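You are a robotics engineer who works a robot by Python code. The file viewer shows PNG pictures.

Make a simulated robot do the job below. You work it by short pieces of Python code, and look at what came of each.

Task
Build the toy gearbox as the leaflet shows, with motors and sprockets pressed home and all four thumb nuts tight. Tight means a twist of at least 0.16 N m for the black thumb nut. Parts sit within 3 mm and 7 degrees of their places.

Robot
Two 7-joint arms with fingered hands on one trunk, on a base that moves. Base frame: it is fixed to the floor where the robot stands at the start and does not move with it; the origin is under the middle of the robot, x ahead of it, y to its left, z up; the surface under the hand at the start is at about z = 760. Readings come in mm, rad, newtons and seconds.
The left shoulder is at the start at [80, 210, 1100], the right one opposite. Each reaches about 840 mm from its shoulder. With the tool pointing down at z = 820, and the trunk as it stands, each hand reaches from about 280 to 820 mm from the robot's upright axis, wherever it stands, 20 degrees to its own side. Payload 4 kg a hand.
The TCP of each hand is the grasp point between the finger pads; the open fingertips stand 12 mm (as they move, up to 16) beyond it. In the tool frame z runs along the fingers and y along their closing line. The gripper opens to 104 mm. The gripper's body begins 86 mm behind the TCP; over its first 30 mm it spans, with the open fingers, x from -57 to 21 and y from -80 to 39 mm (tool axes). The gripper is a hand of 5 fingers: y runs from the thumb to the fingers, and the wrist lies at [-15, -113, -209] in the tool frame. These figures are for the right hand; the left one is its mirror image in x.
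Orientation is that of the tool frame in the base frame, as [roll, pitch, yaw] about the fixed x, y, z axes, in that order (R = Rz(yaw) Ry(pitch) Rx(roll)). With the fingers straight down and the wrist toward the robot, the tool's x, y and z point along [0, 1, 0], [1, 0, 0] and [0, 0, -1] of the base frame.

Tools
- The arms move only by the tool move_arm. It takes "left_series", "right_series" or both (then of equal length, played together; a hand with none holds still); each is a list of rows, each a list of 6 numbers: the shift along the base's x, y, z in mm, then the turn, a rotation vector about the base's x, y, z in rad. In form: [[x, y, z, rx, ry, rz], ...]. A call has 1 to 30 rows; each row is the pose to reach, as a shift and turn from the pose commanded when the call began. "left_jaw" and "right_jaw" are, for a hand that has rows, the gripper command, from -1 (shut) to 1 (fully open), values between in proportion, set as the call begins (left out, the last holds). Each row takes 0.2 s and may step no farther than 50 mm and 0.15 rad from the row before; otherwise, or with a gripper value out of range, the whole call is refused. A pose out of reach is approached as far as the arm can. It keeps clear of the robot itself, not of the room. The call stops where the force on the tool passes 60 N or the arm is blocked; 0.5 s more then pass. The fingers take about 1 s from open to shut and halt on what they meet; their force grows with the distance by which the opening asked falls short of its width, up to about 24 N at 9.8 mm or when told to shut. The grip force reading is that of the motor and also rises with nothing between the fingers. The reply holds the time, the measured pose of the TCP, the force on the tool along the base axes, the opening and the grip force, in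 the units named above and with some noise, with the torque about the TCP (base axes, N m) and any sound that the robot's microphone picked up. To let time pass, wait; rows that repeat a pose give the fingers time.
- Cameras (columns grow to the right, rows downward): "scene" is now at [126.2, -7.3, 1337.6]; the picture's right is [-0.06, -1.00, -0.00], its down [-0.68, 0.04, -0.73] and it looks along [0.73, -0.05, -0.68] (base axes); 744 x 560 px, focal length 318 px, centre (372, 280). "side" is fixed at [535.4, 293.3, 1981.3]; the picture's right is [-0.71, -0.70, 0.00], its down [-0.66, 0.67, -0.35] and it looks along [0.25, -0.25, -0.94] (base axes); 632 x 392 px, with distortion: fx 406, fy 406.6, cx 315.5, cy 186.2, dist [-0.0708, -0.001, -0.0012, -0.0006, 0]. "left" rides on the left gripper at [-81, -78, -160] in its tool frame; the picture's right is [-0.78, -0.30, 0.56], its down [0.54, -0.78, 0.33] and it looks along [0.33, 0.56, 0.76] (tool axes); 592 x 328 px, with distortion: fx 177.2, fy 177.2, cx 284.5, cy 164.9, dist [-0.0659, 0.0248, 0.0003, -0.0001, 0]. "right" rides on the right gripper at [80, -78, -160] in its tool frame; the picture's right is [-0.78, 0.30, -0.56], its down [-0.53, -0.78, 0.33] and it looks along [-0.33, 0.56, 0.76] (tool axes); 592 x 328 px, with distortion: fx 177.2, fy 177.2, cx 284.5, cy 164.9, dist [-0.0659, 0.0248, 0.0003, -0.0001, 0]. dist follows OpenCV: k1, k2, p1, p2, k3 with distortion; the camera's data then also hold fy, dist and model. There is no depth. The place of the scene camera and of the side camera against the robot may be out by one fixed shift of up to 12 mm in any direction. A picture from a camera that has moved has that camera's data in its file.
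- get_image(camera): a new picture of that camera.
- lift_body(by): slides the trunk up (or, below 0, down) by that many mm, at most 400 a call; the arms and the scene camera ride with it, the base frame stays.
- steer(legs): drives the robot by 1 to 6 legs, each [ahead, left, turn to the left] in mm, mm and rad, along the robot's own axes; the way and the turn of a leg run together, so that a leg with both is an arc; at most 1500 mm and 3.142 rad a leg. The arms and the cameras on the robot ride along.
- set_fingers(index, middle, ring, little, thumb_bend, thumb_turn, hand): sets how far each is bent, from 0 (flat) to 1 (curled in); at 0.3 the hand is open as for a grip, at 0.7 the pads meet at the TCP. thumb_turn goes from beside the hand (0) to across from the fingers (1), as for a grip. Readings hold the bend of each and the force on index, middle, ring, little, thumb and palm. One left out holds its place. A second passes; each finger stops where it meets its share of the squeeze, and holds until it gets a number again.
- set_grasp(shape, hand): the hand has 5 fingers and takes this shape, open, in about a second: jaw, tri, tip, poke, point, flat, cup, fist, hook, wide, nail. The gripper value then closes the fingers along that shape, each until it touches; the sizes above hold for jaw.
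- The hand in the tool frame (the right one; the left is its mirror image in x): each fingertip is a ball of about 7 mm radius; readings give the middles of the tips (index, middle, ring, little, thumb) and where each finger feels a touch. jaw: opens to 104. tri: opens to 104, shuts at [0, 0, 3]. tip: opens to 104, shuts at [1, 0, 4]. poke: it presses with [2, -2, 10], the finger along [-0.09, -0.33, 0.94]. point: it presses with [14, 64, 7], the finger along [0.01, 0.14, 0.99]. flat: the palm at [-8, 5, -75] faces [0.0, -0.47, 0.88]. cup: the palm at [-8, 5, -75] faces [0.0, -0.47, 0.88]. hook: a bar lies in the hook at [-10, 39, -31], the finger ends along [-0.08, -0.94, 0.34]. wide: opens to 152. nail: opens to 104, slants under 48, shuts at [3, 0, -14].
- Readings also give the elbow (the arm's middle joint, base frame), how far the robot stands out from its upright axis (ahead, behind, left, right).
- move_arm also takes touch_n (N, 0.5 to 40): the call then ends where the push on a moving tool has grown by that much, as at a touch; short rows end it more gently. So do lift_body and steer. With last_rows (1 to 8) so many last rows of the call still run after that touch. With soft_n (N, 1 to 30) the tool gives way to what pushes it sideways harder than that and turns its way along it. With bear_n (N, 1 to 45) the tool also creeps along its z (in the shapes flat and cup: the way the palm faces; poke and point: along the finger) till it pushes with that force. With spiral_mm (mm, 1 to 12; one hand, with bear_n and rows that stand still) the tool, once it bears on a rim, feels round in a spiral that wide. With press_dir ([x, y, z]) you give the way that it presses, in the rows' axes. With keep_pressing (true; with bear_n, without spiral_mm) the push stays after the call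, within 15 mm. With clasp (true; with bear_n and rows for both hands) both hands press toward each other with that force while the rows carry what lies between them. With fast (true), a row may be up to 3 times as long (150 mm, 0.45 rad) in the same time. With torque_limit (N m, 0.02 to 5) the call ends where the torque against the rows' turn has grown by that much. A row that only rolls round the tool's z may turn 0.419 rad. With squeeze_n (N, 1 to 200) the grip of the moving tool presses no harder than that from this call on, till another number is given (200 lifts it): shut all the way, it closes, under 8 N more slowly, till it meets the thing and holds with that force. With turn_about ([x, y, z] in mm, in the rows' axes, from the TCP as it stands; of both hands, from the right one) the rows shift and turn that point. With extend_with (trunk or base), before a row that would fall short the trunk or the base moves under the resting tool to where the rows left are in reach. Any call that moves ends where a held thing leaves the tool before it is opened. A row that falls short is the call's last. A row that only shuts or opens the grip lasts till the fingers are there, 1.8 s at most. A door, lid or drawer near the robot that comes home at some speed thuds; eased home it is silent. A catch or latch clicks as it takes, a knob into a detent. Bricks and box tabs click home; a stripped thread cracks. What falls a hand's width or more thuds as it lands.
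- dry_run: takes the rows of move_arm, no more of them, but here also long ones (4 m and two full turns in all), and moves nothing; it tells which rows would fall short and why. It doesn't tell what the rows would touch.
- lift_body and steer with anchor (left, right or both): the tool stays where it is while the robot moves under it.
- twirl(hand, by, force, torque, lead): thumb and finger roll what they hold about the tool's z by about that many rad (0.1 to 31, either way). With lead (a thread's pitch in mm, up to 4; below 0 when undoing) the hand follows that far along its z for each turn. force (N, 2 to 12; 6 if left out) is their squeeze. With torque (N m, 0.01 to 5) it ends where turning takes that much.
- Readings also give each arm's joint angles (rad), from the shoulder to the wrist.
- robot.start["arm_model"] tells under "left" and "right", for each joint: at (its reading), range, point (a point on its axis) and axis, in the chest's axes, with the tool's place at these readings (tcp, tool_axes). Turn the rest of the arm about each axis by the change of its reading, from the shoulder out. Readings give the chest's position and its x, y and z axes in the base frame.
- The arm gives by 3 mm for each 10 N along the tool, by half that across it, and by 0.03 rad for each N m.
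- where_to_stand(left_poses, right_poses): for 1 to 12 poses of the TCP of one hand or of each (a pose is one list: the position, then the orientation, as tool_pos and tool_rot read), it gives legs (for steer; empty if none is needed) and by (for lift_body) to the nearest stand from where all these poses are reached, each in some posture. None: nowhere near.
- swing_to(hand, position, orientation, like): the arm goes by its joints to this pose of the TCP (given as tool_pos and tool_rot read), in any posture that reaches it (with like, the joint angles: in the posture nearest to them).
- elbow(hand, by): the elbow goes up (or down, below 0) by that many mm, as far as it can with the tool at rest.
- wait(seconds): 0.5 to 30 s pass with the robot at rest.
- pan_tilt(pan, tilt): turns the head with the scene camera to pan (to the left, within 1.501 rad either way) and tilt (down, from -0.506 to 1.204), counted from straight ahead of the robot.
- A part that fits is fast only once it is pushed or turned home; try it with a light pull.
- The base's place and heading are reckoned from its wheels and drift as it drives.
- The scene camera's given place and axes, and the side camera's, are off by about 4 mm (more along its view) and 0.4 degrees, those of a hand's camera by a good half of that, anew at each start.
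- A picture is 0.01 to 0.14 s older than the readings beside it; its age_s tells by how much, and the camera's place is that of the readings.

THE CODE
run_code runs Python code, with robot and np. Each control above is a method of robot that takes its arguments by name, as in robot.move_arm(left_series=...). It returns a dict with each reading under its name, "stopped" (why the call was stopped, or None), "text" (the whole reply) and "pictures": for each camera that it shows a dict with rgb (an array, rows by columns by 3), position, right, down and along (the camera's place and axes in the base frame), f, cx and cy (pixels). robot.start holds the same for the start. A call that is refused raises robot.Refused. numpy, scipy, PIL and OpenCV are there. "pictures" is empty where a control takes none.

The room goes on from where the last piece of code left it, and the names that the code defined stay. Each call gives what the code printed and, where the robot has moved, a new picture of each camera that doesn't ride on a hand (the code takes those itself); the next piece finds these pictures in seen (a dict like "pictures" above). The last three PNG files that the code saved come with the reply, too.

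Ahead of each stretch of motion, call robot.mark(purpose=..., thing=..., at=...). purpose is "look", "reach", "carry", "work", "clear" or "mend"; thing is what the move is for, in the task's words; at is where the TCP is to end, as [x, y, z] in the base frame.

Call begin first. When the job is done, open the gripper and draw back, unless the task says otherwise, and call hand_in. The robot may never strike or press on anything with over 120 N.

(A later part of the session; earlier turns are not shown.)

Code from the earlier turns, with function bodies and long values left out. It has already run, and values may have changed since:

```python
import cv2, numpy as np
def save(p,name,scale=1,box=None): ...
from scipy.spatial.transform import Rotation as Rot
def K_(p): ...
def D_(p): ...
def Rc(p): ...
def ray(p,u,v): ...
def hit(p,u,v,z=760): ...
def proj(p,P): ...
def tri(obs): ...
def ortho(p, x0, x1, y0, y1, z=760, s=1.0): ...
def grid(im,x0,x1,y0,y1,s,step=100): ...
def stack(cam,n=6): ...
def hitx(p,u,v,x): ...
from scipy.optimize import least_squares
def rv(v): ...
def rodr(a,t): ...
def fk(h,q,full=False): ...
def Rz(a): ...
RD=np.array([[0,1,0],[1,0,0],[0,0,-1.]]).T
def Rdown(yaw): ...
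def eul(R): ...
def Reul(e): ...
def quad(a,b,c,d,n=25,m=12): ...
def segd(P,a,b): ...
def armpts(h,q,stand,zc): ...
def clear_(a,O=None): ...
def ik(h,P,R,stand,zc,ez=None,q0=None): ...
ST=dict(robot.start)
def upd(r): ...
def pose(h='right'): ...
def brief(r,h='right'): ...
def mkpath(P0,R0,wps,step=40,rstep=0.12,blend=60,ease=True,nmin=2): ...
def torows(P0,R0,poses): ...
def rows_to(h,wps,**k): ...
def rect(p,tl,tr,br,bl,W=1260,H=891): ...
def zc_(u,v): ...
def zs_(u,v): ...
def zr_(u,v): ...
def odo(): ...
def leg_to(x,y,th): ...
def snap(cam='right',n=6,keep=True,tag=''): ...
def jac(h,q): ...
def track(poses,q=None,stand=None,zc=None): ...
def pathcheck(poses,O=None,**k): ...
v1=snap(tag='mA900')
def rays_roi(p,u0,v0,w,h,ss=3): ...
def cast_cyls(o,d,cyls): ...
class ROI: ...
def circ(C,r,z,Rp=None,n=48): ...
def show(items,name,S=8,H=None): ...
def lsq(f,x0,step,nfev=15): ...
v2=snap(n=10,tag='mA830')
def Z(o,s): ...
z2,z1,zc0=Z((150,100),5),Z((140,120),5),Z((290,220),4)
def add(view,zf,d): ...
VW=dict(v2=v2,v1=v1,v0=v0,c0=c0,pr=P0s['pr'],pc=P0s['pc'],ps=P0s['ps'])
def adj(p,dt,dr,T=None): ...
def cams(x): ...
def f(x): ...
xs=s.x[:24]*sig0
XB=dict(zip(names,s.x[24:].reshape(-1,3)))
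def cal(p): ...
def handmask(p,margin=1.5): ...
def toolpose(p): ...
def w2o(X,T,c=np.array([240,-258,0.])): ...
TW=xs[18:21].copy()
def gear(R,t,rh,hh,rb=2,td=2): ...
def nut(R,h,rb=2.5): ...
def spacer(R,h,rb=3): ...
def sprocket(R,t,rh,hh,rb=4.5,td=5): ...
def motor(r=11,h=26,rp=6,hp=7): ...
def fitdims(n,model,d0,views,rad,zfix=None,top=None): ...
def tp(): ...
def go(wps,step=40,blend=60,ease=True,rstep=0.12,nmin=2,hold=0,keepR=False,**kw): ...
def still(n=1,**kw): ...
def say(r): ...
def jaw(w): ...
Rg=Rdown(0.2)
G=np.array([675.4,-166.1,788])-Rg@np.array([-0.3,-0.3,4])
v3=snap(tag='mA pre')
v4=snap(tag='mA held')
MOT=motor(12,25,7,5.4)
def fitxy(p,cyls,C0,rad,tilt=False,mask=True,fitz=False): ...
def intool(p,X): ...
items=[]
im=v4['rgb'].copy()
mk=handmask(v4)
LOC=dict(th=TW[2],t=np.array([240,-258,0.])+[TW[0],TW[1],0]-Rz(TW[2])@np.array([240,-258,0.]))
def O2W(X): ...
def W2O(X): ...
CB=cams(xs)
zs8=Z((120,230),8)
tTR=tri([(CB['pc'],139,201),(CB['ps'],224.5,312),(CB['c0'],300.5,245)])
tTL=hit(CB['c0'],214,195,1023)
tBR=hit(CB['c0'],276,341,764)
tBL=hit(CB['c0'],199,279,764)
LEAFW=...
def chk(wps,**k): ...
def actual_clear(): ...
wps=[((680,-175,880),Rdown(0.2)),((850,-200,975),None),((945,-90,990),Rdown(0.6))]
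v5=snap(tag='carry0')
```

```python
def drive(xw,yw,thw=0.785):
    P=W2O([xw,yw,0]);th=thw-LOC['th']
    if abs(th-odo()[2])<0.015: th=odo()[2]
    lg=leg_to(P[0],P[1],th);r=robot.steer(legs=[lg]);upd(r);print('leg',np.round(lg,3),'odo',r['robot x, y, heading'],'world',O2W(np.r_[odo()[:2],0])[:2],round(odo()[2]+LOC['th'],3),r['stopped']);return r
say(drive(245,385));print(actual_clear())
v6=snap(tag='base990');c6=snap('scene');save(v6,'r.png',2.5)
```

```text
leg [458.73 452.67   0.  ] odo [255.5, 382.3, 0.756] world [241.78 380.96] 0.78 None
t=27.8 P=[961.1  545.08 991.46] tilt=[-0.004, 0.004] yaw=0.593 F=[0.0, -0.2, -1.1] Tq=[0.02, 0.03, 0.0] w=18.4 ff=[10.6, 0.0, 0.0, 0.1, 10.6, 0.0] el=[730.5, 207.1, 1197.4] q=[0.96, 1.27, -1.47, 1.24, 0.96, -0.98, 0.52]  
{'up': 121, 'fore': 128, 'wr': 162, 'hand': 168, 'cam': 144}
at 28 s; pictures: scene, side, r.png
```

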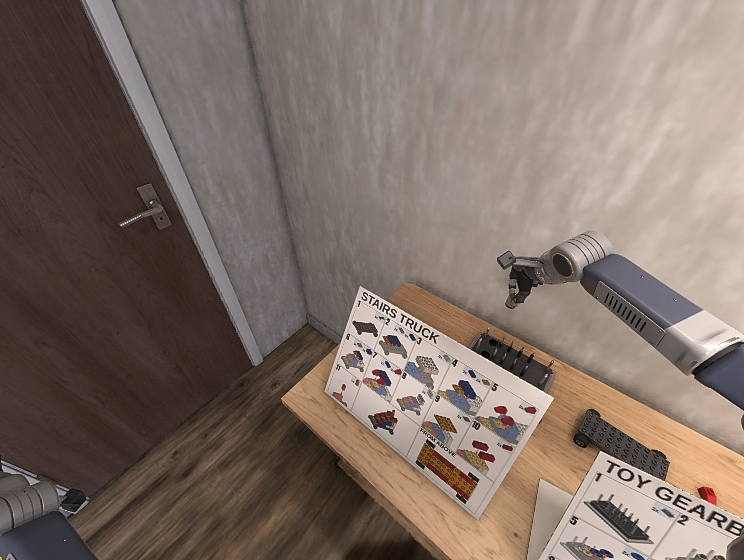

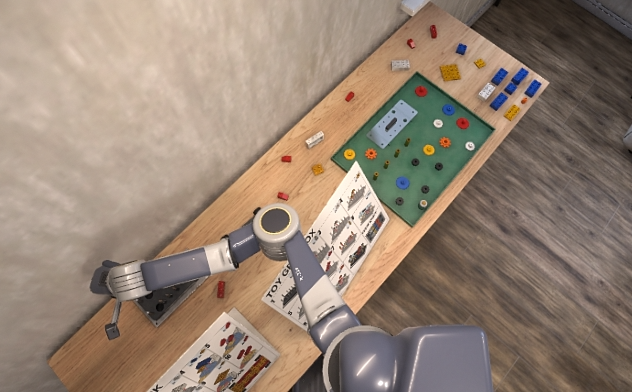

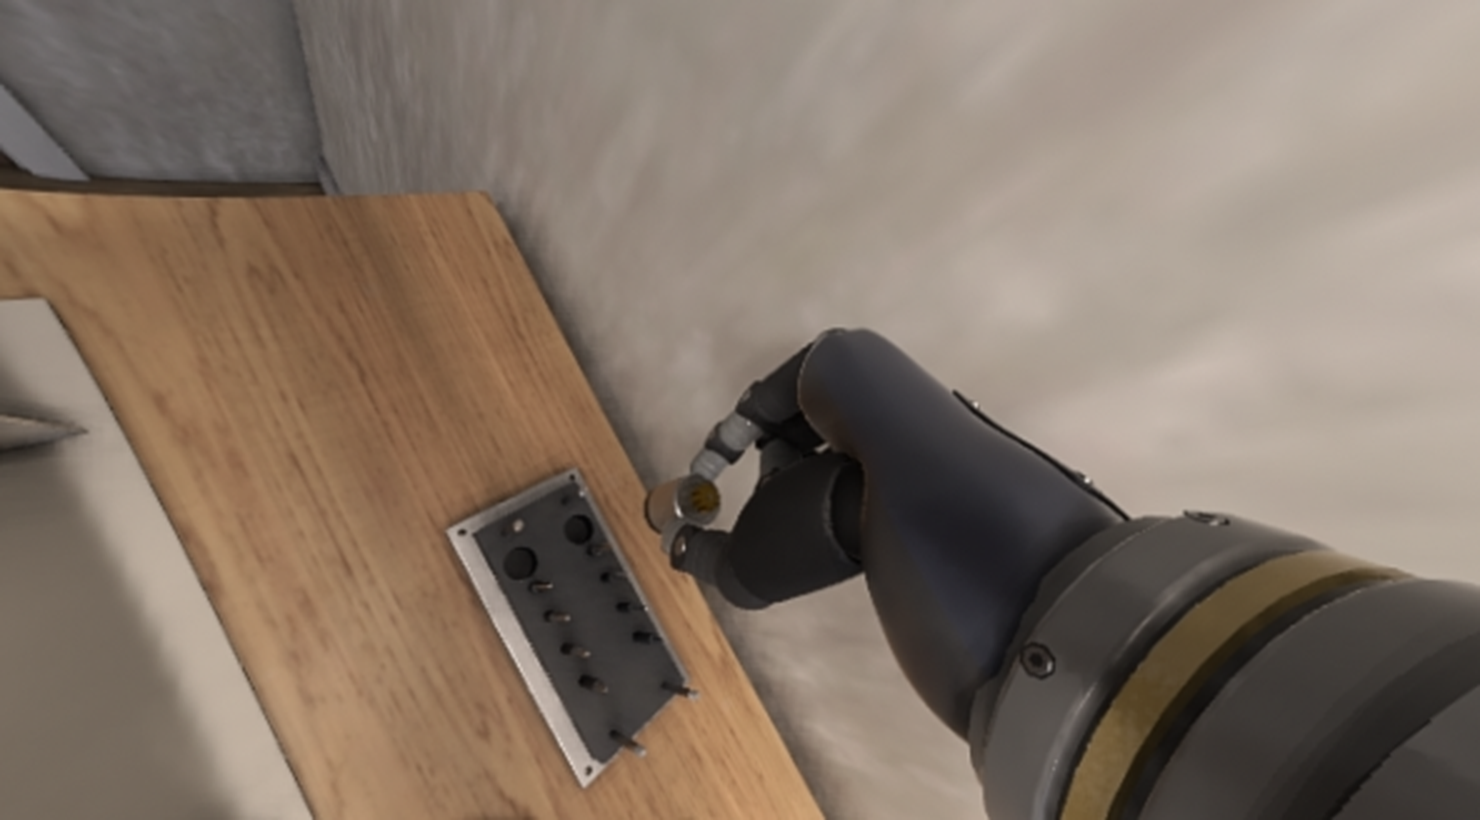

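```python
q6=cal(v6);z25=Z((0,0),2.5)
pf=hit(q6,*z25(579,529),794);pn=hit(q6,*z25(520,563),794);print(pf,pn,O2W(pf),O2W(pn))
say(go([(np.r_[pf[:2],885],Rdown(0.55))],step=32));print(actual_clear())
v7=snap(n=12,tag='base885');save(v7,'r.png',8,(175,160,335,328));save(v6,'r1.png',8,(165,175,295,325));save(c6,'c.png',10,(460,315,570,405))
```

```text
[975.23 550.35 794.  ] [925.47 550.61 794.  ] [957.3  566.17 794.  ] [907.54 565.24 794.  ]
t=29.3 P=[974.38 552.6  883.59] tilt=[-0.002, -0.004] yaw=0.556 F=[-0.7, 0.0, -0.5] Tq=[0.0, -0.03, -0.02] w=18.4 ff=[10.7, 0.1, 0.0, 0.0, 10.8, 0.0] el=[721.0, 234.3, 1153.0] q=[0.86, 1.1, -1.52, 0.99, 0.83, -0.77, 0.52]  
{'up': 73, 'fore': 77, 'wr': 100, 'hand': 120, 'cam': 101}
at 29 s; pictures: scene, side, r.png, r1.png, c.png
```

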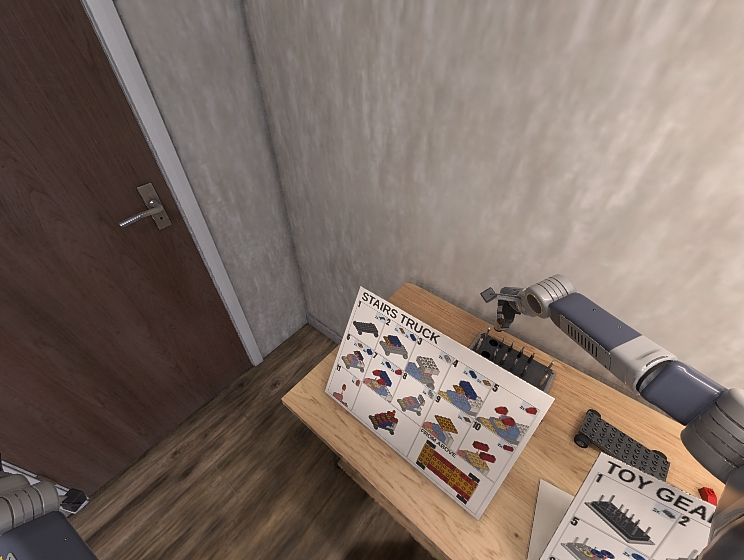

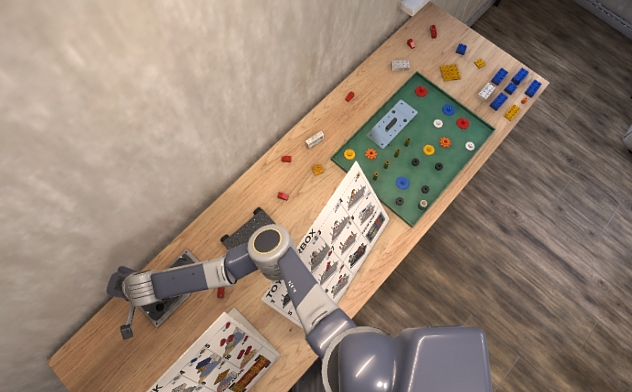

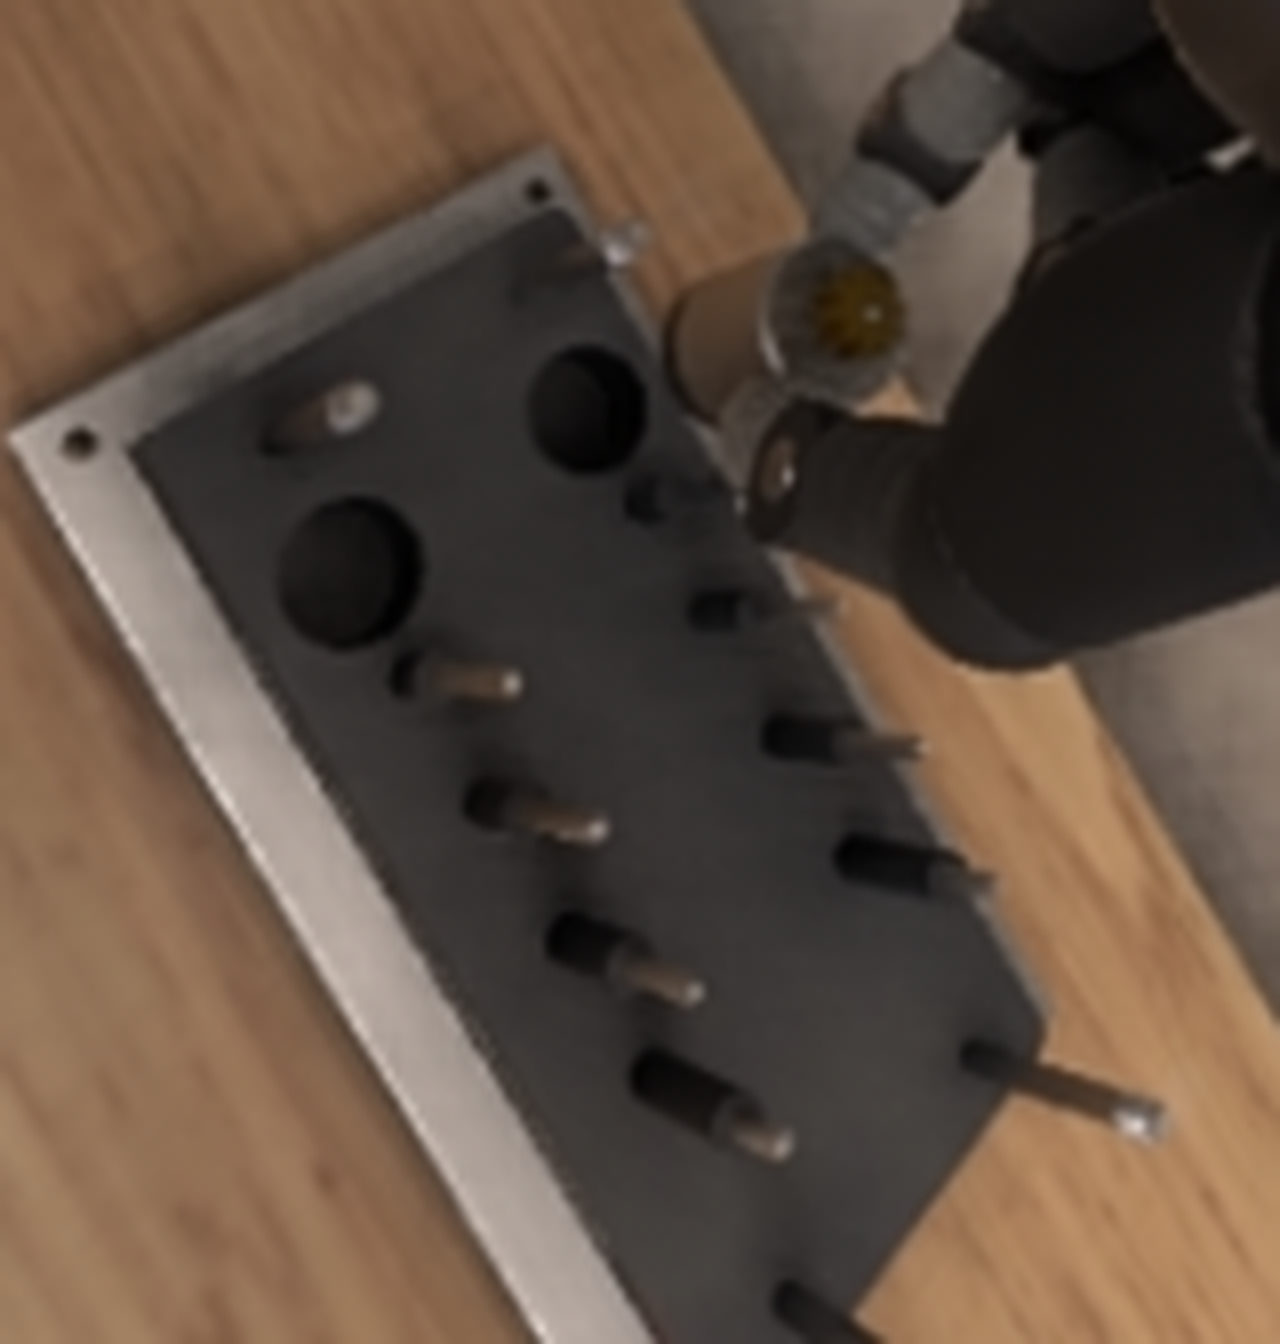

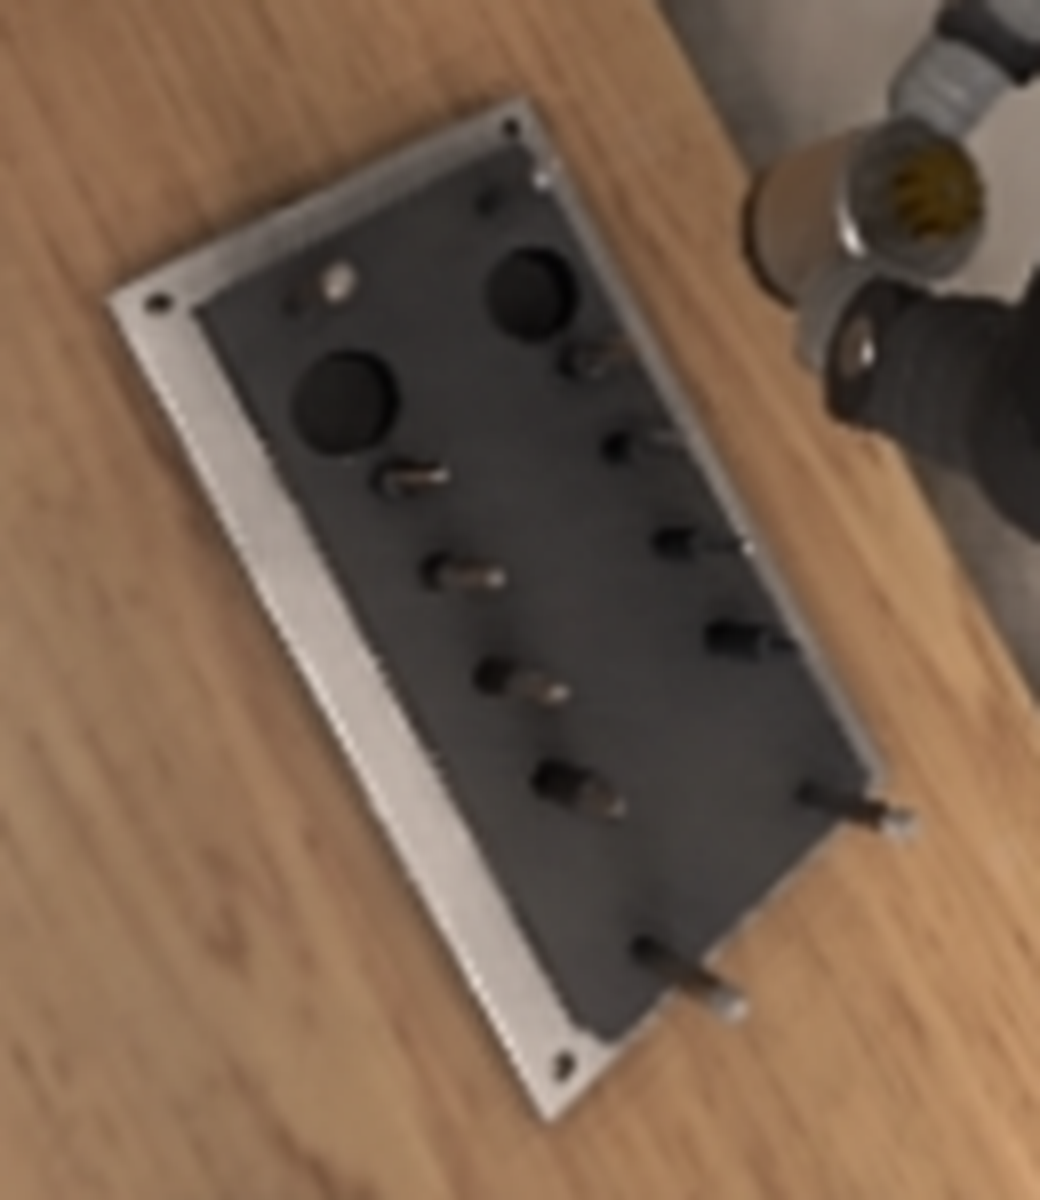

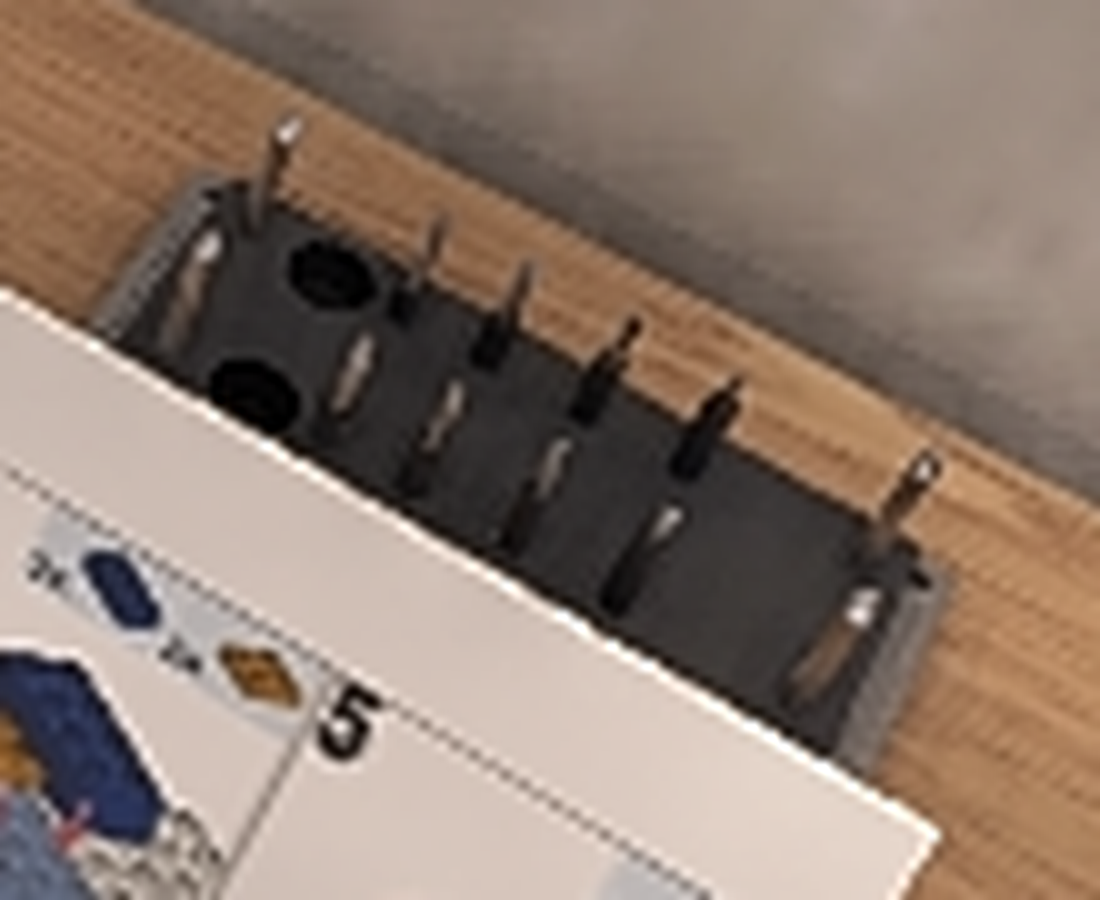

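```python
z7,z6,zc6=Z((175,160),8),Z((165,175),8),Z((460,315),10)
o7=dict(sFL=(537,190),sNL=(79,443),pFL=(549,148),pNL=(8,434),bFL=(563,209),bNL=(131,448),bFR=(1047,1028),mF=(587,409),mN=(350,573),tN0=(510,682),tN1=(596,828),tN2=(691,991),tN3=(779,1144),cN0=(407,676),cN1=(487,803),cN2=(569,936),cN3=(655,1076),cF0=(644,502),cF1=(707,610),cF2=(782,735),cF3=(856,857),tF1=(828,606),tF2=(916,747),tF3=(990,882),uNL=(355,405),dNL=(276,437),uFL=(629,242),dFL=(523,289),uFR=(1146,1121),dFR=(977,1055),dNR=(790,1299))
o6=dict(sFL=(511,128),sNL=(158,303),sNR=(564,1066),pFL=(525,97),pNL=(106,300),pNR=(549,1122),bFL=(530,147),bNL=(195,311),bNR=(603,1045),bFR=(877,779),mF=(532,295),mN=(346,403),tN0=(440,474),tN1=(495,577),tN2=(559,692),tN3=(614,805),cN0=(387,478),cN1=(437,572),cN2=(490,675),cN3=(547,778),cF0=(574,363),cF1=(615,446),cF2=(669,542),cF3=(719,637),uNL=(339,280),uFL=(545,178),uFR=(903,824),uNR=(732,1003),dFL=(488,203),dFR=(808,794),dNR=(643,946),dNL=(293,303))
oc6=dict(uFL=(288,128),uNL=(207,243),uFR=(925,466),uNR=(863,602),mF=(330,273),mN=(254,397),tN0=(366,340),tN1=(457,388),tN2=(564,441),tN3=(672,514),tF0=(441,221),tF1=(529,268),tF2=(634,323),tF3=(735,386))
BP=dict(zt=794,a=25,ym=60,y0=38,y1=13,y2=-14,y3=-41,zpin=828,sa=25,sy=83,zs=843,bx=40,by=95,px=52,py=105,zp=770,kx=46,ky=99)
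def bpt(n,B):
    sx=1 if n[1]=='F' else -1;sy=(1 if n[2]=='L' else -1) if len(n)>2 else 0;k=n[0]
    if k=='s': return [sx*B['kx'],sy*B['ky'],B['zp']]
    if k=='p': return [sx*B['px'],sy*B['py'],B['zp']]
    if k=='b': return [sx*B['bx'],sy*B['by'],B['zt']]
    if k=='m': return [sx*B['a'],B['ym'],B['zt']]
    if k in'tc': return [sx*B['a'],B['y'+n[2]],B['zpin'] if k=='t' else B['zt']]
    return [sx*B['sa'],sy*B['sy'],B['zs'] if k=='u' else B['zt']]
def b2o(X,bp): return np.array(X,float)@Rz(bp[2]).T+[bp[0],bp[1],0]
keys=list(BP);c6a=adj(c6,xs[6:9]+Rc(VW['pc'])@xs[21:24],xs[9:12])
def f(x):
    B=dict(zip(keys,x[6:]));r=[]
    for p,o,zf,w in((cal(v7),o7,z7,1),(cal(v6),o6,z6,1),(adj(c6a,x[3:6],np.zeros(3)),oc6,zc6,1)):
        r.append(w*(proj(p,b2o([bpt(n,B) for n in o],x[:3]))-[zf(*uv) for uv in o.values()]).ravel()/0.3)
    return np.concatenate(r+[x[3:6]/3])
s=least_squares(f,np.r_[950,490,0,0,0,0,list(BP.values())],loss='soft_l1');sd=np.sqrt(np.diag(np.linalg.inv(s.jac.T@s.jac)))
print(s.x[:6],s.x[2]*1000,np.sqrt(np.mean(s.fun**2)));print({k:(round(v,1),round(e,1)) for k,v,e in zip(keys,s.x[6:],sd[6:])})
BP=dict(zip(keys,s.x[6:]));bp=s.x[:3].copy()
for (n,e) in zip(list(o7)+list(o6)+list(oc6),s.fun[:-3].reshape(-1,2)*0.3):
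    if np.abs(e).max()>0.6: print(n,e)
```

```text
[951.51 490.87   0.     0.72  -2.48  -3.74] 1.6311031762372337 1.1979575961202984
{'zt': (np.float64(790.6), np.float64(1.0)), 'a': (np.float64(24.8), np.float64(0.1)), 'ym': (np.float64(59.1), np.float64(0.3)), 'y0': (np.float64(39.2), np.float64(0.3)), 'y1': (np.float64(15.3), np.float64(0.2)), 'y2': (np.float64(-11.9), np.float64(0.3)), 'y3': (np.float64(-38.5), np.float64(0.3)), 'zpin': (np.float64(833.8), np.float64(0.9)), 'sa': (np.float64(24.7), np.float64(0.2)), 'sy': (np.float64(83.8), np.float64(0.3)), 'zs': (np.float64(837.6), np.float64(0.9)), 'bx': (np.float64(41.9), np.float64(0.4)), 'by': (np.float64(93.4), np.float64(0.4)), 'px': (np.float64(55.4), np.float64(0.3)), 'py': (np.float64(106.6), np.float64(0.5)), 'zp': (np.float64(770.2), np.float64(1.4)), 'kx': (np.float64(47.3), np.float64(0.3)), 'ky': (np.float64(100.1), np.float64(0.4))}
bFL [ 0.9 -0.2]
bNL [ 1.91 -0.03]
bFR [ 0.62 -0.37]
tN0 [-0.75  0.11]
tN1 [-0.73 -0.08]
cN0 [ 0.76 -0.1 ]
tF3 [0.72 0.48]
dFL [-0.12  0.63]
bNL [ 1.12 -0.3 ]
uFL [ 0.09 -0.89]
mF [0.03 0.6 ]
tN2 [-0.28  0.82]
tF3 [ 0.3  -1.02]
at 29 s; pictures: none, as the robot has not moved
```

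```python
BP.update(a=25,ym=59.2,y0=39.2,y1=15.2,y2=-11.8,y3=-38.8,sa=25,sy=84)
def held(p,cyls,zoff,hg,rad,tilt=True,mask=True,xy0=None):
    """part gripped at height hg above its bottom; grip point at tool z=zoff. returns tool-frame grip point and axis"""
    P,R=toolpose(p);mid=(p['tips'][0]+p['tips'][4])/2 if xy0 is None else xy0;G=P+R@np.array([mid[0],mid[1],zoff])
    q=cal(p);roi=ROI(q,G+[0,0,max(c[4] for c in cyls)/2-hg],rad,mask=handmask(p,1.0) if mask is True else mask)
    def mk(x):
        Rp=rv([x[2],x[3],0]) if tilt else np.eye(3);return np.r_[x[:2],G[2]]-Rp@[0,0,hg],Rp
    f=lambda x:roi.resid(cyls,*mk(x))
    x,e=lsq(f,[G[0],G[1],0,0][:4 if tilt else 2],[.3,.3,.015,.015][:4 if tilt else 2],25);C,Rp=mk(x)
    g=intool(p,np.r_[x[:2],G[2]]);print('held: grip pt tool',g,'tips mid',mid,'bottom tool',intool(p,C),'axis world',np.round(Rp[:2,2],3).tolist(),'rms',round(e,1))
    return intool(p,C),R.T@Rp[:,2],(roi,cyls,C,Rp)
items=[]
for v in (v4,v5,v6,v7):
    b,ax,it=held(v,MOT,4.85,20,20);items.append(it)
show(items,'f.png',H=240)
```

```text
held: grip pt tool [ 0.27 -2.82  4.85] tips mid [-0.45 -3.1   3.35] bottom tool [ 0.64 -2.47 24.84] axis world [-0.015, -0.022] rms 7.8
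held: grip pt tool [ 0.06 -1.49  4.84] tips mid [ 1.5  -2.15  3.7 ] bottom tool [ 4.08 -1.82 24.43] axis world [0.132, -0.159] rms 13.6
held: grip pt tool [ 1.24 -0.83  4.84] tips mid [ 2.05 -2.45  3.85] bottom tool [ 2.63 -2.79 24.7 ] axis world [0.124, -0.007] rms 8.6
held: grip pt tool [ 1.63 -1.99  4.85] tips mid [ 1.5  -2.65  4.1 ] bottom tool [ 1.58 -2.62 24.84] axis world [0.028, 0.023] rms 6.6
at 29 s; pictures: f.png
```

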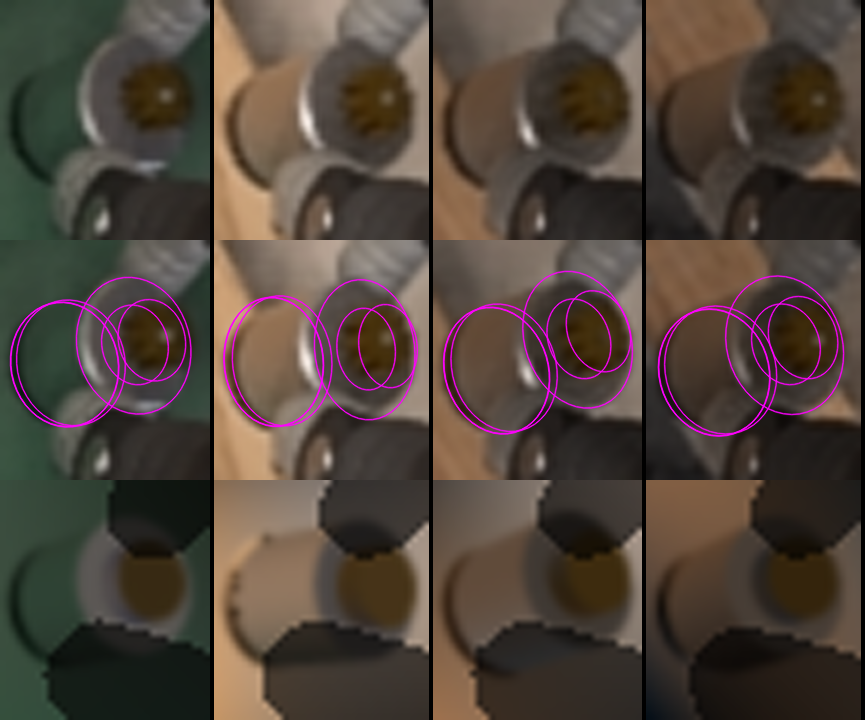

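```python
Rp_=Rdown(0.55);bot=np.array([1.6,-2.5,24.8])
tgt=b2o([25,59.2,803],bp);print(tgt)
say(go([(tgt-Rp_@bot,Rp_)],step=20));print(actual_clear(),ST['right_fingertips'])
v8=snap(n=12,tag='base828');save(v8,'r.png',8,(175,140,335,328))
```

```text
[976.42 550.11 803.  ]
t=30.8 P=[979.9  548.95 828.88] tilt=[0.005, 0.001] yaw=0.545 F=[-0.3, 0.3, -0.3] Tq=[0.01, -0.05, 0.03] w=18.4 ff=[10.8, 0.0, 0.0, 0.0, 10.6, 0.0] el=[711.6, 251.5, 1134.0] q=[0.8, 1.02, -1.54, 0.82, 0.82, -0.62, 0.5]  
{'up': 53, 'fore': 49, 'wr': 89, 'hand': 109, 'cam': 109} [[2.0, 14.0, 4.5], [-8.6, -2.2, -58.7], [-25.0, -3.9, -66.3], [-36.9, -4.9, -71.0], [1.0, -19.3, 3.7]]
at 31 s; pictures: scene, side, r.png
```

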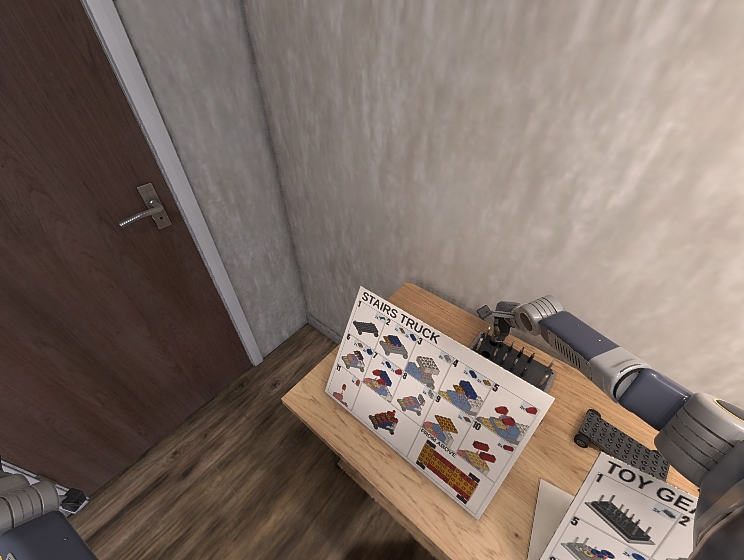

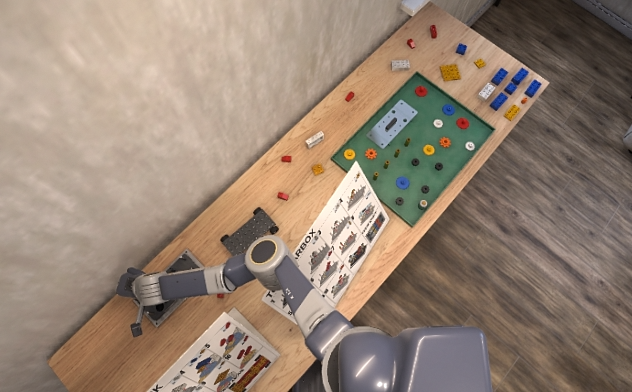

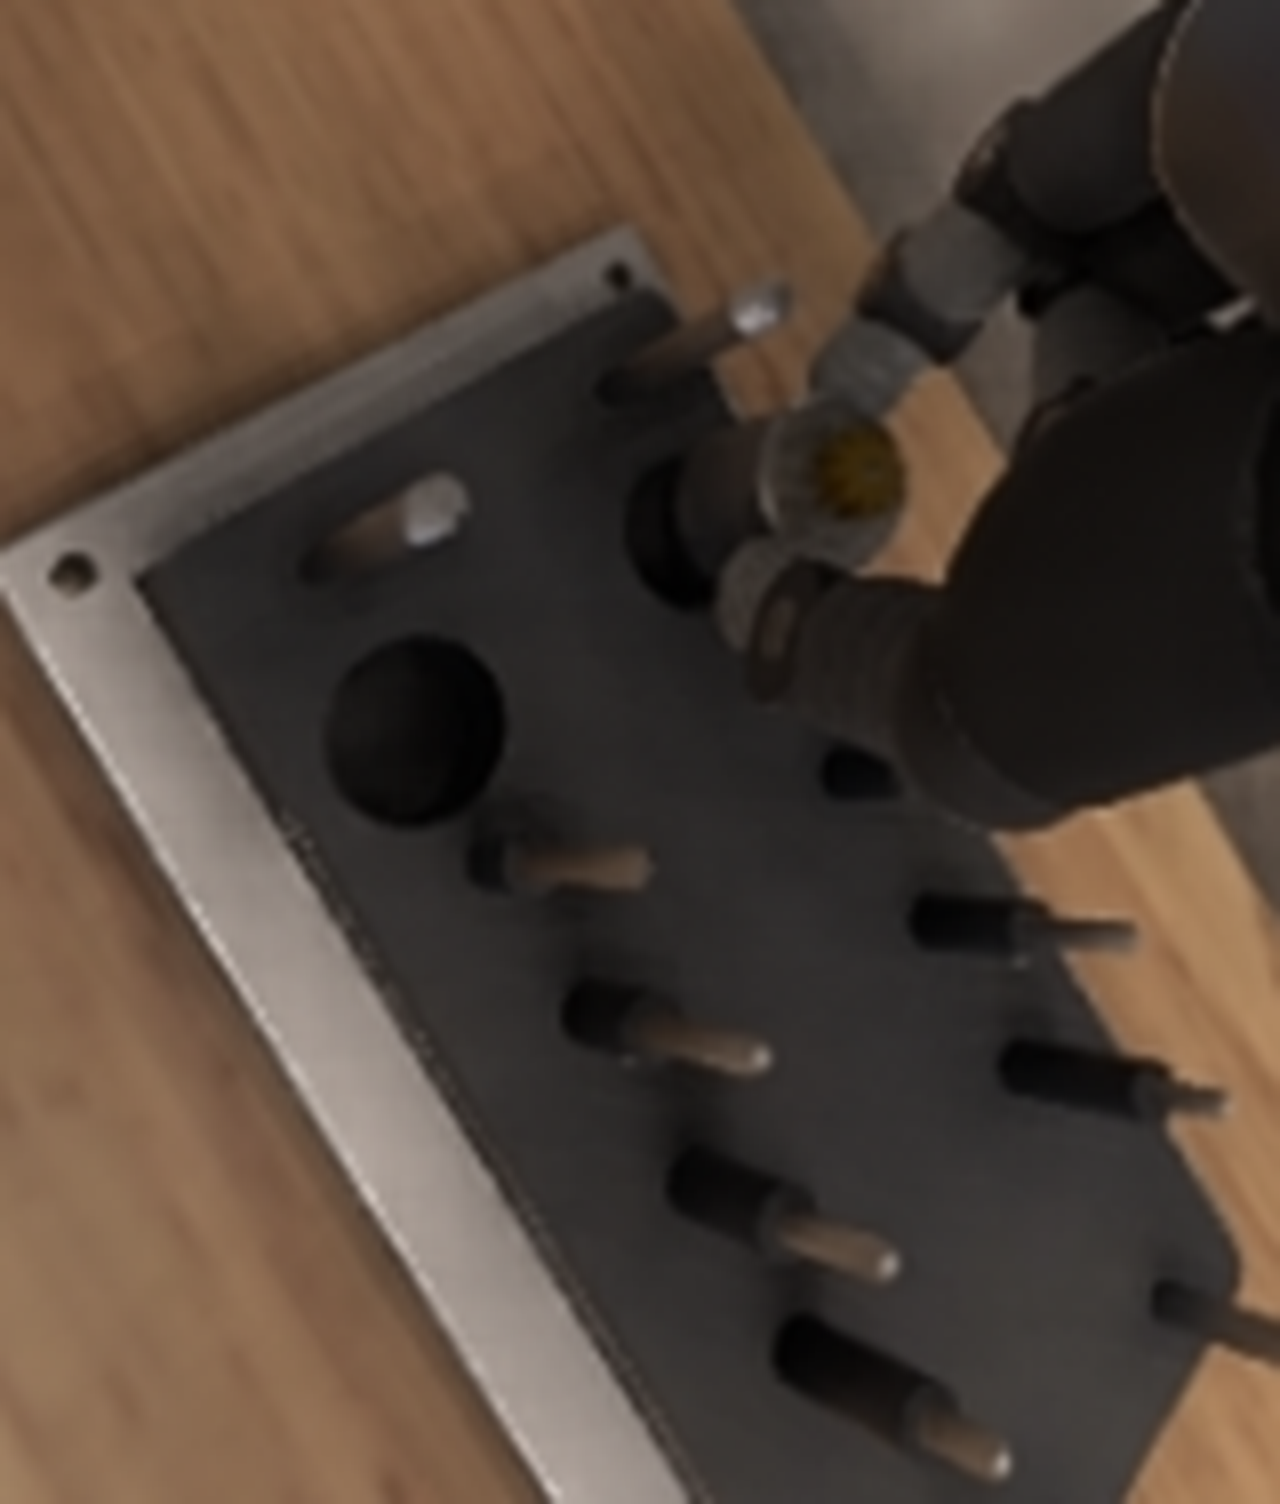

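```python
z8=Z((175,140),8)
o8=dict(sFL=(617,275),sNL=(73,573),pFL=(630,226),mN=(415,730),tN0=(633,868),tN1=(753,1055),tN2=(881,1262),tN3=(993,1460),tF2=(1130,935),tF3=(1220,1102),cN0=(497,860),cN1=(591,1012),cN2=(700,1184),cN3=(807,1353),cF1=(843,771),cF2=(933,922),cF3=(1022,1067),uNL=(436,507),uFL=(765,307),dNL=(322,563),dFL=(613,387),dFR=(1168,1299))
for o in (o6,o7): 
    for k in ('bFL','bNL'): o.pop(k,None)
def f(x):
    B=dict(zip(keys,x[6:]));r=[]
    for p,o,zf,w in((cal(v8),o8,z8,1),(cal(v7),o7,z7,1),(cal(v6),o6,z6,1),(adj(c6a,x[3:6],np.zeros(3)),oc6,zc6,.7)):
        r.append(w*(proj(p,b2o([bpt(n,B) for n in o],x[:3]))-[zf(*uv) for uv in o.values()]).ravel()/0.3)
    return np.concatenate(r+[x[3:6]/3])
s=least_squares(f,np.r_[bp,0,0,0,list(BP.values())],loss='soft_l1');sd=np.sqrt(np.diag(np.linalg.inv(s.jac.T@s.jac)))
print(s.x[:6],s.x[2]*1000,np.sqrt(np.mean(s.fun**2)));print({k:(float(round(v,1)),float(round(e,1))) for k,v,e in zip(keys,s.x[6:],sd[6:])})
BP=dict(zip(keys,s.x[6:]));bp=s.x[:3].copy()
# collar heights
for n,uv in dict(N0=(527,865),N1=(655,1030),N2=(790,1218),N3=(932,1424),F2=(1027,928),F3=(1152,1092)).items():
    X=b2o(bpt('c'+n,BP),bp);zz=np.arange(0,40,.1);e=np.linalg.norm(proj(cal(v8),X+np.outer(zz,[0,0,1]))-z8(*uv),axis=1);print(n,zz[e.argmin()].round(1),e.min().round(2),end='; ')
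def overlay(p,bp,box,S=8,extra=(),name='o.png',gain=1.6,base=True):
    q=cal(p) if p.get('cam')=='right' else p;u0,v0,u1,v1=box
    im=cv2.resize(np.clip(255*(p['rgb'][v0:v1,u0:u1]/255.)**(1/gain),0,255).astype(np.uint8),None,fx=S,fy=S,interpolation=cv2.INTER_CUBIC)
    def line(P,col): cv2.polylines(im,[np.round(((proj(q,P)-[u0,v0]+.5)*S-.5)*16).astype(np.int32)],False,col,1,cv2.LINE_AA,4)
    B=BP
    if base:
      for sx in(1,-1):
        line(circ(b2o([sx*B['a'],B['ym'],B['zt']],bp),12.5,0),(0,255,0))
        for i in range(4):
            X=b2o([sx*B['a'],B['y%d'%i],0],bp);line(circ(X,2,B['zpin']),(0,255,0));line(circ(X,4,B['zt']),(0,255,255))
        for sy in(1,-1):
            X=b2o([sx*B['sa'],sy*B['sy'],0],bp);line(circ(X,3,B['zs']),(0,255,0));line(circ(X,3,B['zt']),(0,255,255));line(circ(b2o([sx*B['kx'],sy*B['ky'],B['zp']],bp),3,0),(0,255,0))
    for P,col in extra: line(P,col)
    if name: save(im,name)
    return im
b,ax,it=held(v8,MOT,4.85,20,20,tilt=False);P,R=toolpose(v8);Cb=P+R@b;print(Cb,b2o([25,BP['ym'],0],bp))
overlay(v8,bp,(175,160,335,328),7,[(circ(Cb,12,0),(255,0,255)),(circ(Cb,12,25),(255,0,255)),(circ(Cb,7,31),(255,0,255))],gain=1.9);
```

```text
[950.68 491.58   0.     2.48  -2.88   0.57] 1.4381910811673388 1.2066195447513777
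{'zt': (794.2, 0.7), 'a': (24.6, 0.1), 'ym': (58.5, 0.3), 'y0': (38.7, 0.2), 'y1': (15.0, 0.2), 'y2': (-11.8, 0.2), 'y3': (-38.0, 0.3), 'zpin': (836.3, 0.6), 'sa': (24.4, 0.1), 'sy': (82.7, 0.2), 'zs': (840.2, 0.7), 'bx': (41.2, 0.4), 'by': (92.4, 0.4), 'px': (54.8, 0.3), 'py': (105.6, 0.4), 'zp': (773.3, 1.0), 'kx': (46.7, 0.3), 'ky': (98.9, 0.4)}
N0 11.7 0.74; N1 19.8 0.16; N2 23.7 0.65; N3 30.1 0.18; F2 22.4 0.03; F3 28.7 0.4; held: grip pt tool [ 1.6  -1.59  4.85] tips mid [ 1.5  -2.65  4.1 ] bottom tool [ 1.62 -1.68 24.85] axis world [0.0, 0.0] rms 6.8
[977.75 549.49 804.01] [975.6  550.07   0.  ]
at 31 s; pictures: o.png
```

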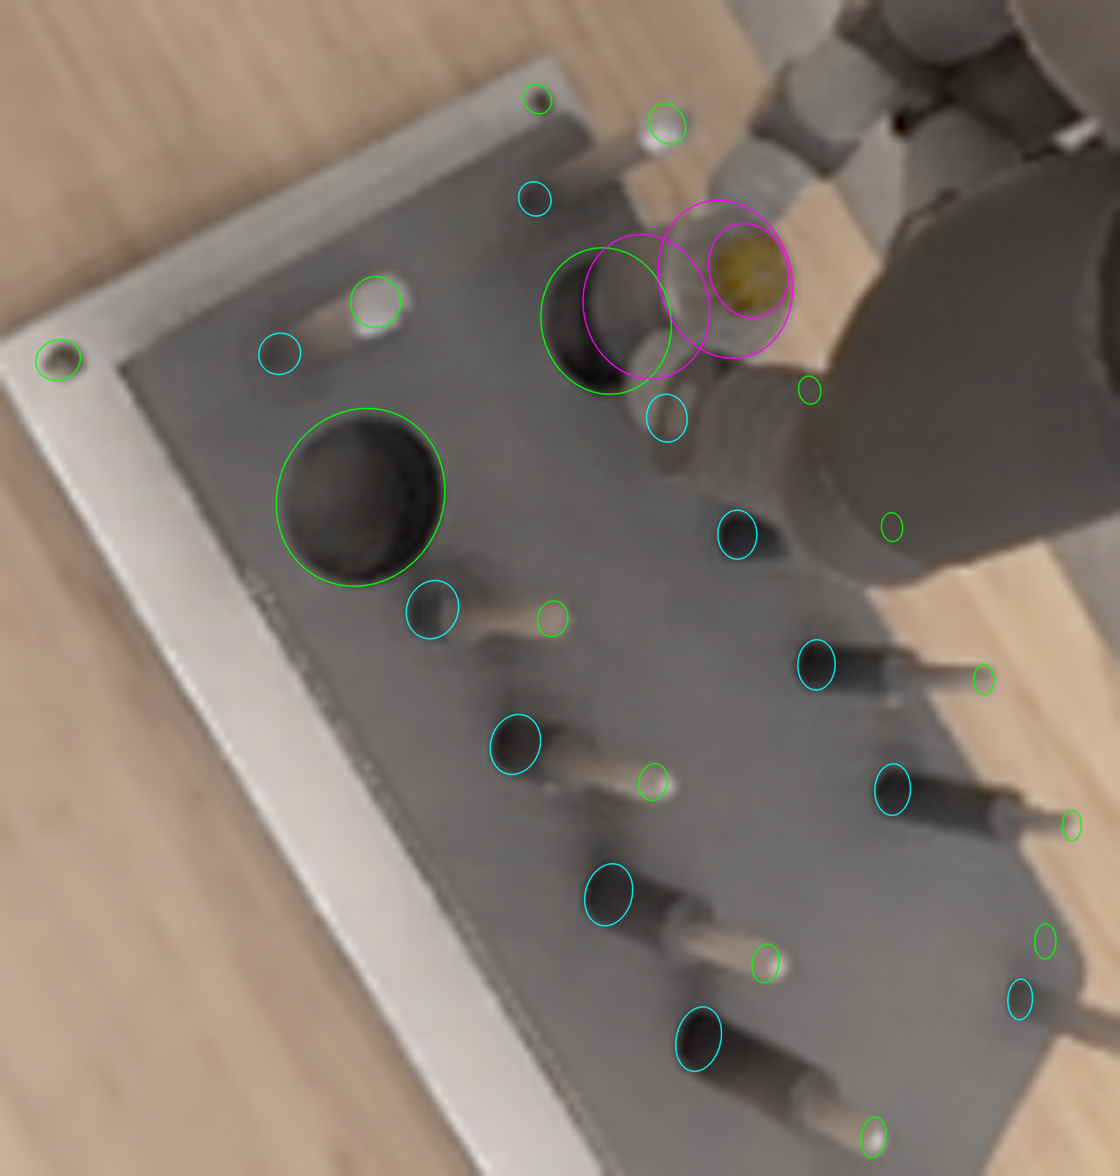

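```python
P,R=tp();d=np.array([976.5,550.0,797.5])-(P+R@np.array([1.6,-2.0,24.85]));print(d)
robot.mark(purpose='carry',thing='motor',at=list(P+d-[0,0,15]))
say(go([(P+d,R)],step=5,ease=False))
r=say(still(3,bear_n=6,spiral_mm=3))
v9=snap(tag='mA in');print(ST['right_fingertips']);overlay(v9,bp,(200,140,335,280),7,gain=1.9);
```

```text
[-0.98  0.69 -6.52]
t=31.5 P=[979.58 551.33 821.78] tilt=[0.005, 0.001] yaw=0.547 F=[0.2, -0.7, -0.2] Tq=[-0.03, 0.0, -0.01] w=18.4 ff=[10.7, 0.0, 0.0, 0.1, 10.7, 0.0] el=[713.0, 253.6, 1127.3] q=[0.78, 1.01, -1.54, 0.8, 0.82, -0.61, 0.49]  
t=35.9 P=[979.98 551.35 801.12] tilt=[0.005, 0.003] yaw=0.545 F=[-2.7, -2.9, 2.4] Tq=[0.01, -0.02, -0.05] w=18.3 ff=[10.2, 0.0, 0.0, 0.0, 12.9, 0.1] el=[703.9, 266.1, 1122.2] q=[0.74, 0.98, -1.52, 0.71, 0.83, -0.55, 0.46] STOP:stopped in row 3 (right hand): it sank and bears again, or is held from two sides; the commanded pose is now the measured one the right tool went since the first touch: [-0.2, 0.5, -16.3] | heard: snap | stopped in row 3 (right hand): it sank and bears again, or is held from two sides; the commanded pose is now the measured one
[[-0.7, 14.3, 3.8], [-8.6, -2.2, -58.7], [-25.0, -3.9, -66.3], [-36.9, -4.9, -71.0], [1.0, -19.3, 3.7]]
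at 36 s; pictures: scene, side, o.png
```

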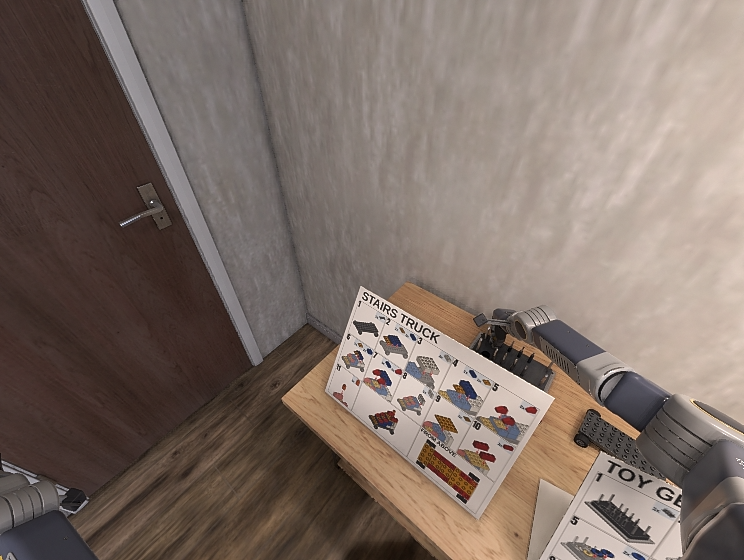

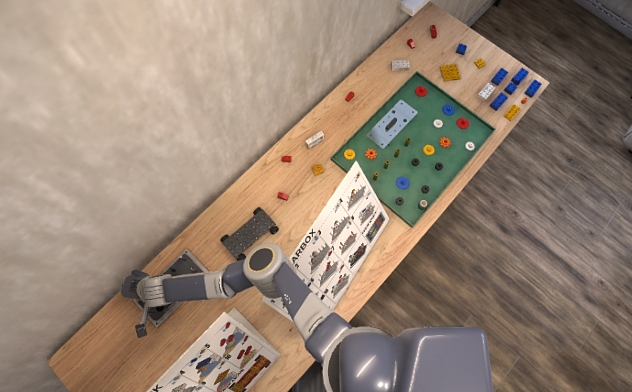

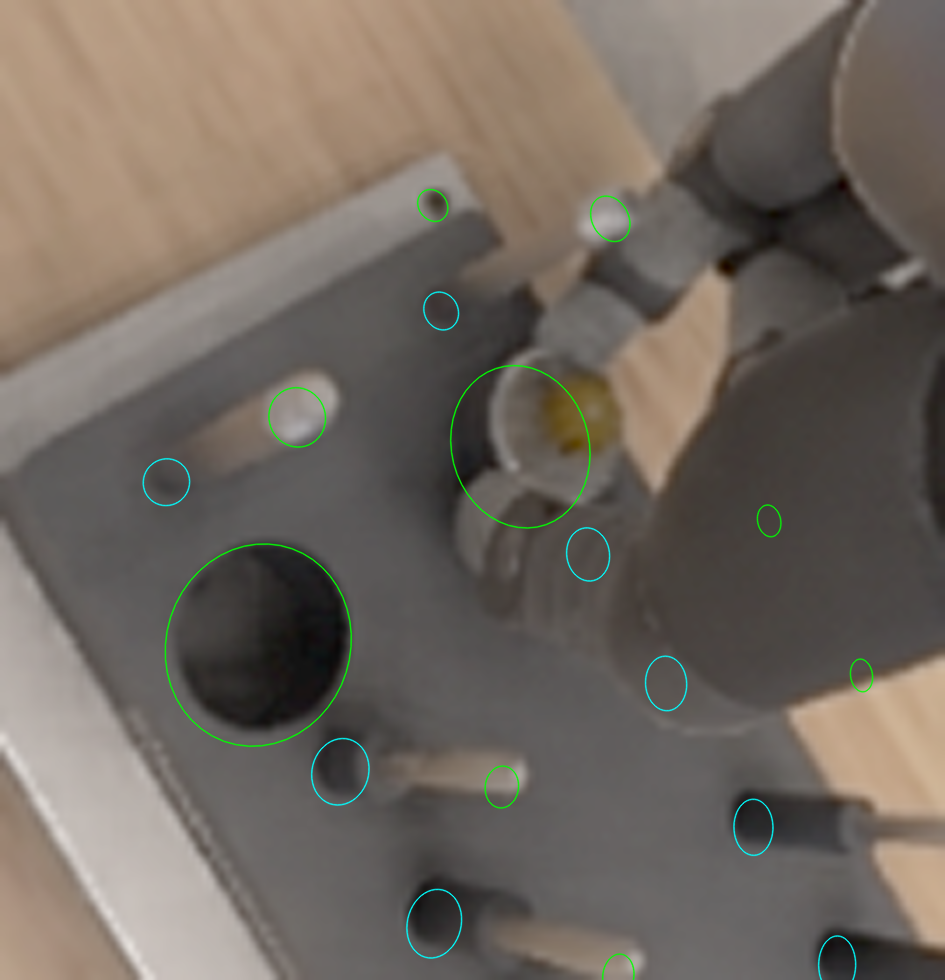

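```python
robot.mark(purpose='work',thing='motor',at=list(tp()[0]))
r=say(robot.move_arm(right_series=[[0,0,2.0,0,0,0]]*3));print(ST['right_fingertips'])
v10=snap(tag='pull')
save(np.hstack([overlay(v,bp,(240,170,320,240),8,gain=1.9,name=None) for v in (v9,v10)]),'o.png')
```

```text
t=36.7 P=[979.92 551.02 801.32] tilt=[0.003, 0.001] yaw=0.545 F=[-2.7, -0.8, -1.3] Tq=[-0.01, 0.02, 0.01] w=17.8 ff=[9.2, 0.0, 0.0, 0.1, 12.2, 0.1] el=[704.3, 262.3, 1119.9] q=[0.75, 0.98, -1.52, 0.72, 0.83, -0.56, 0.46]  
[[-0.7, 14.3, 3.8], [-8.6, -2.2, -58.7], [-25.0, -3.9, -66.3], [-36.9, -4.9, -71.0], [1.0, -19.3, 3.7]]
at 37 s; pictures: scene, side, o.png
```

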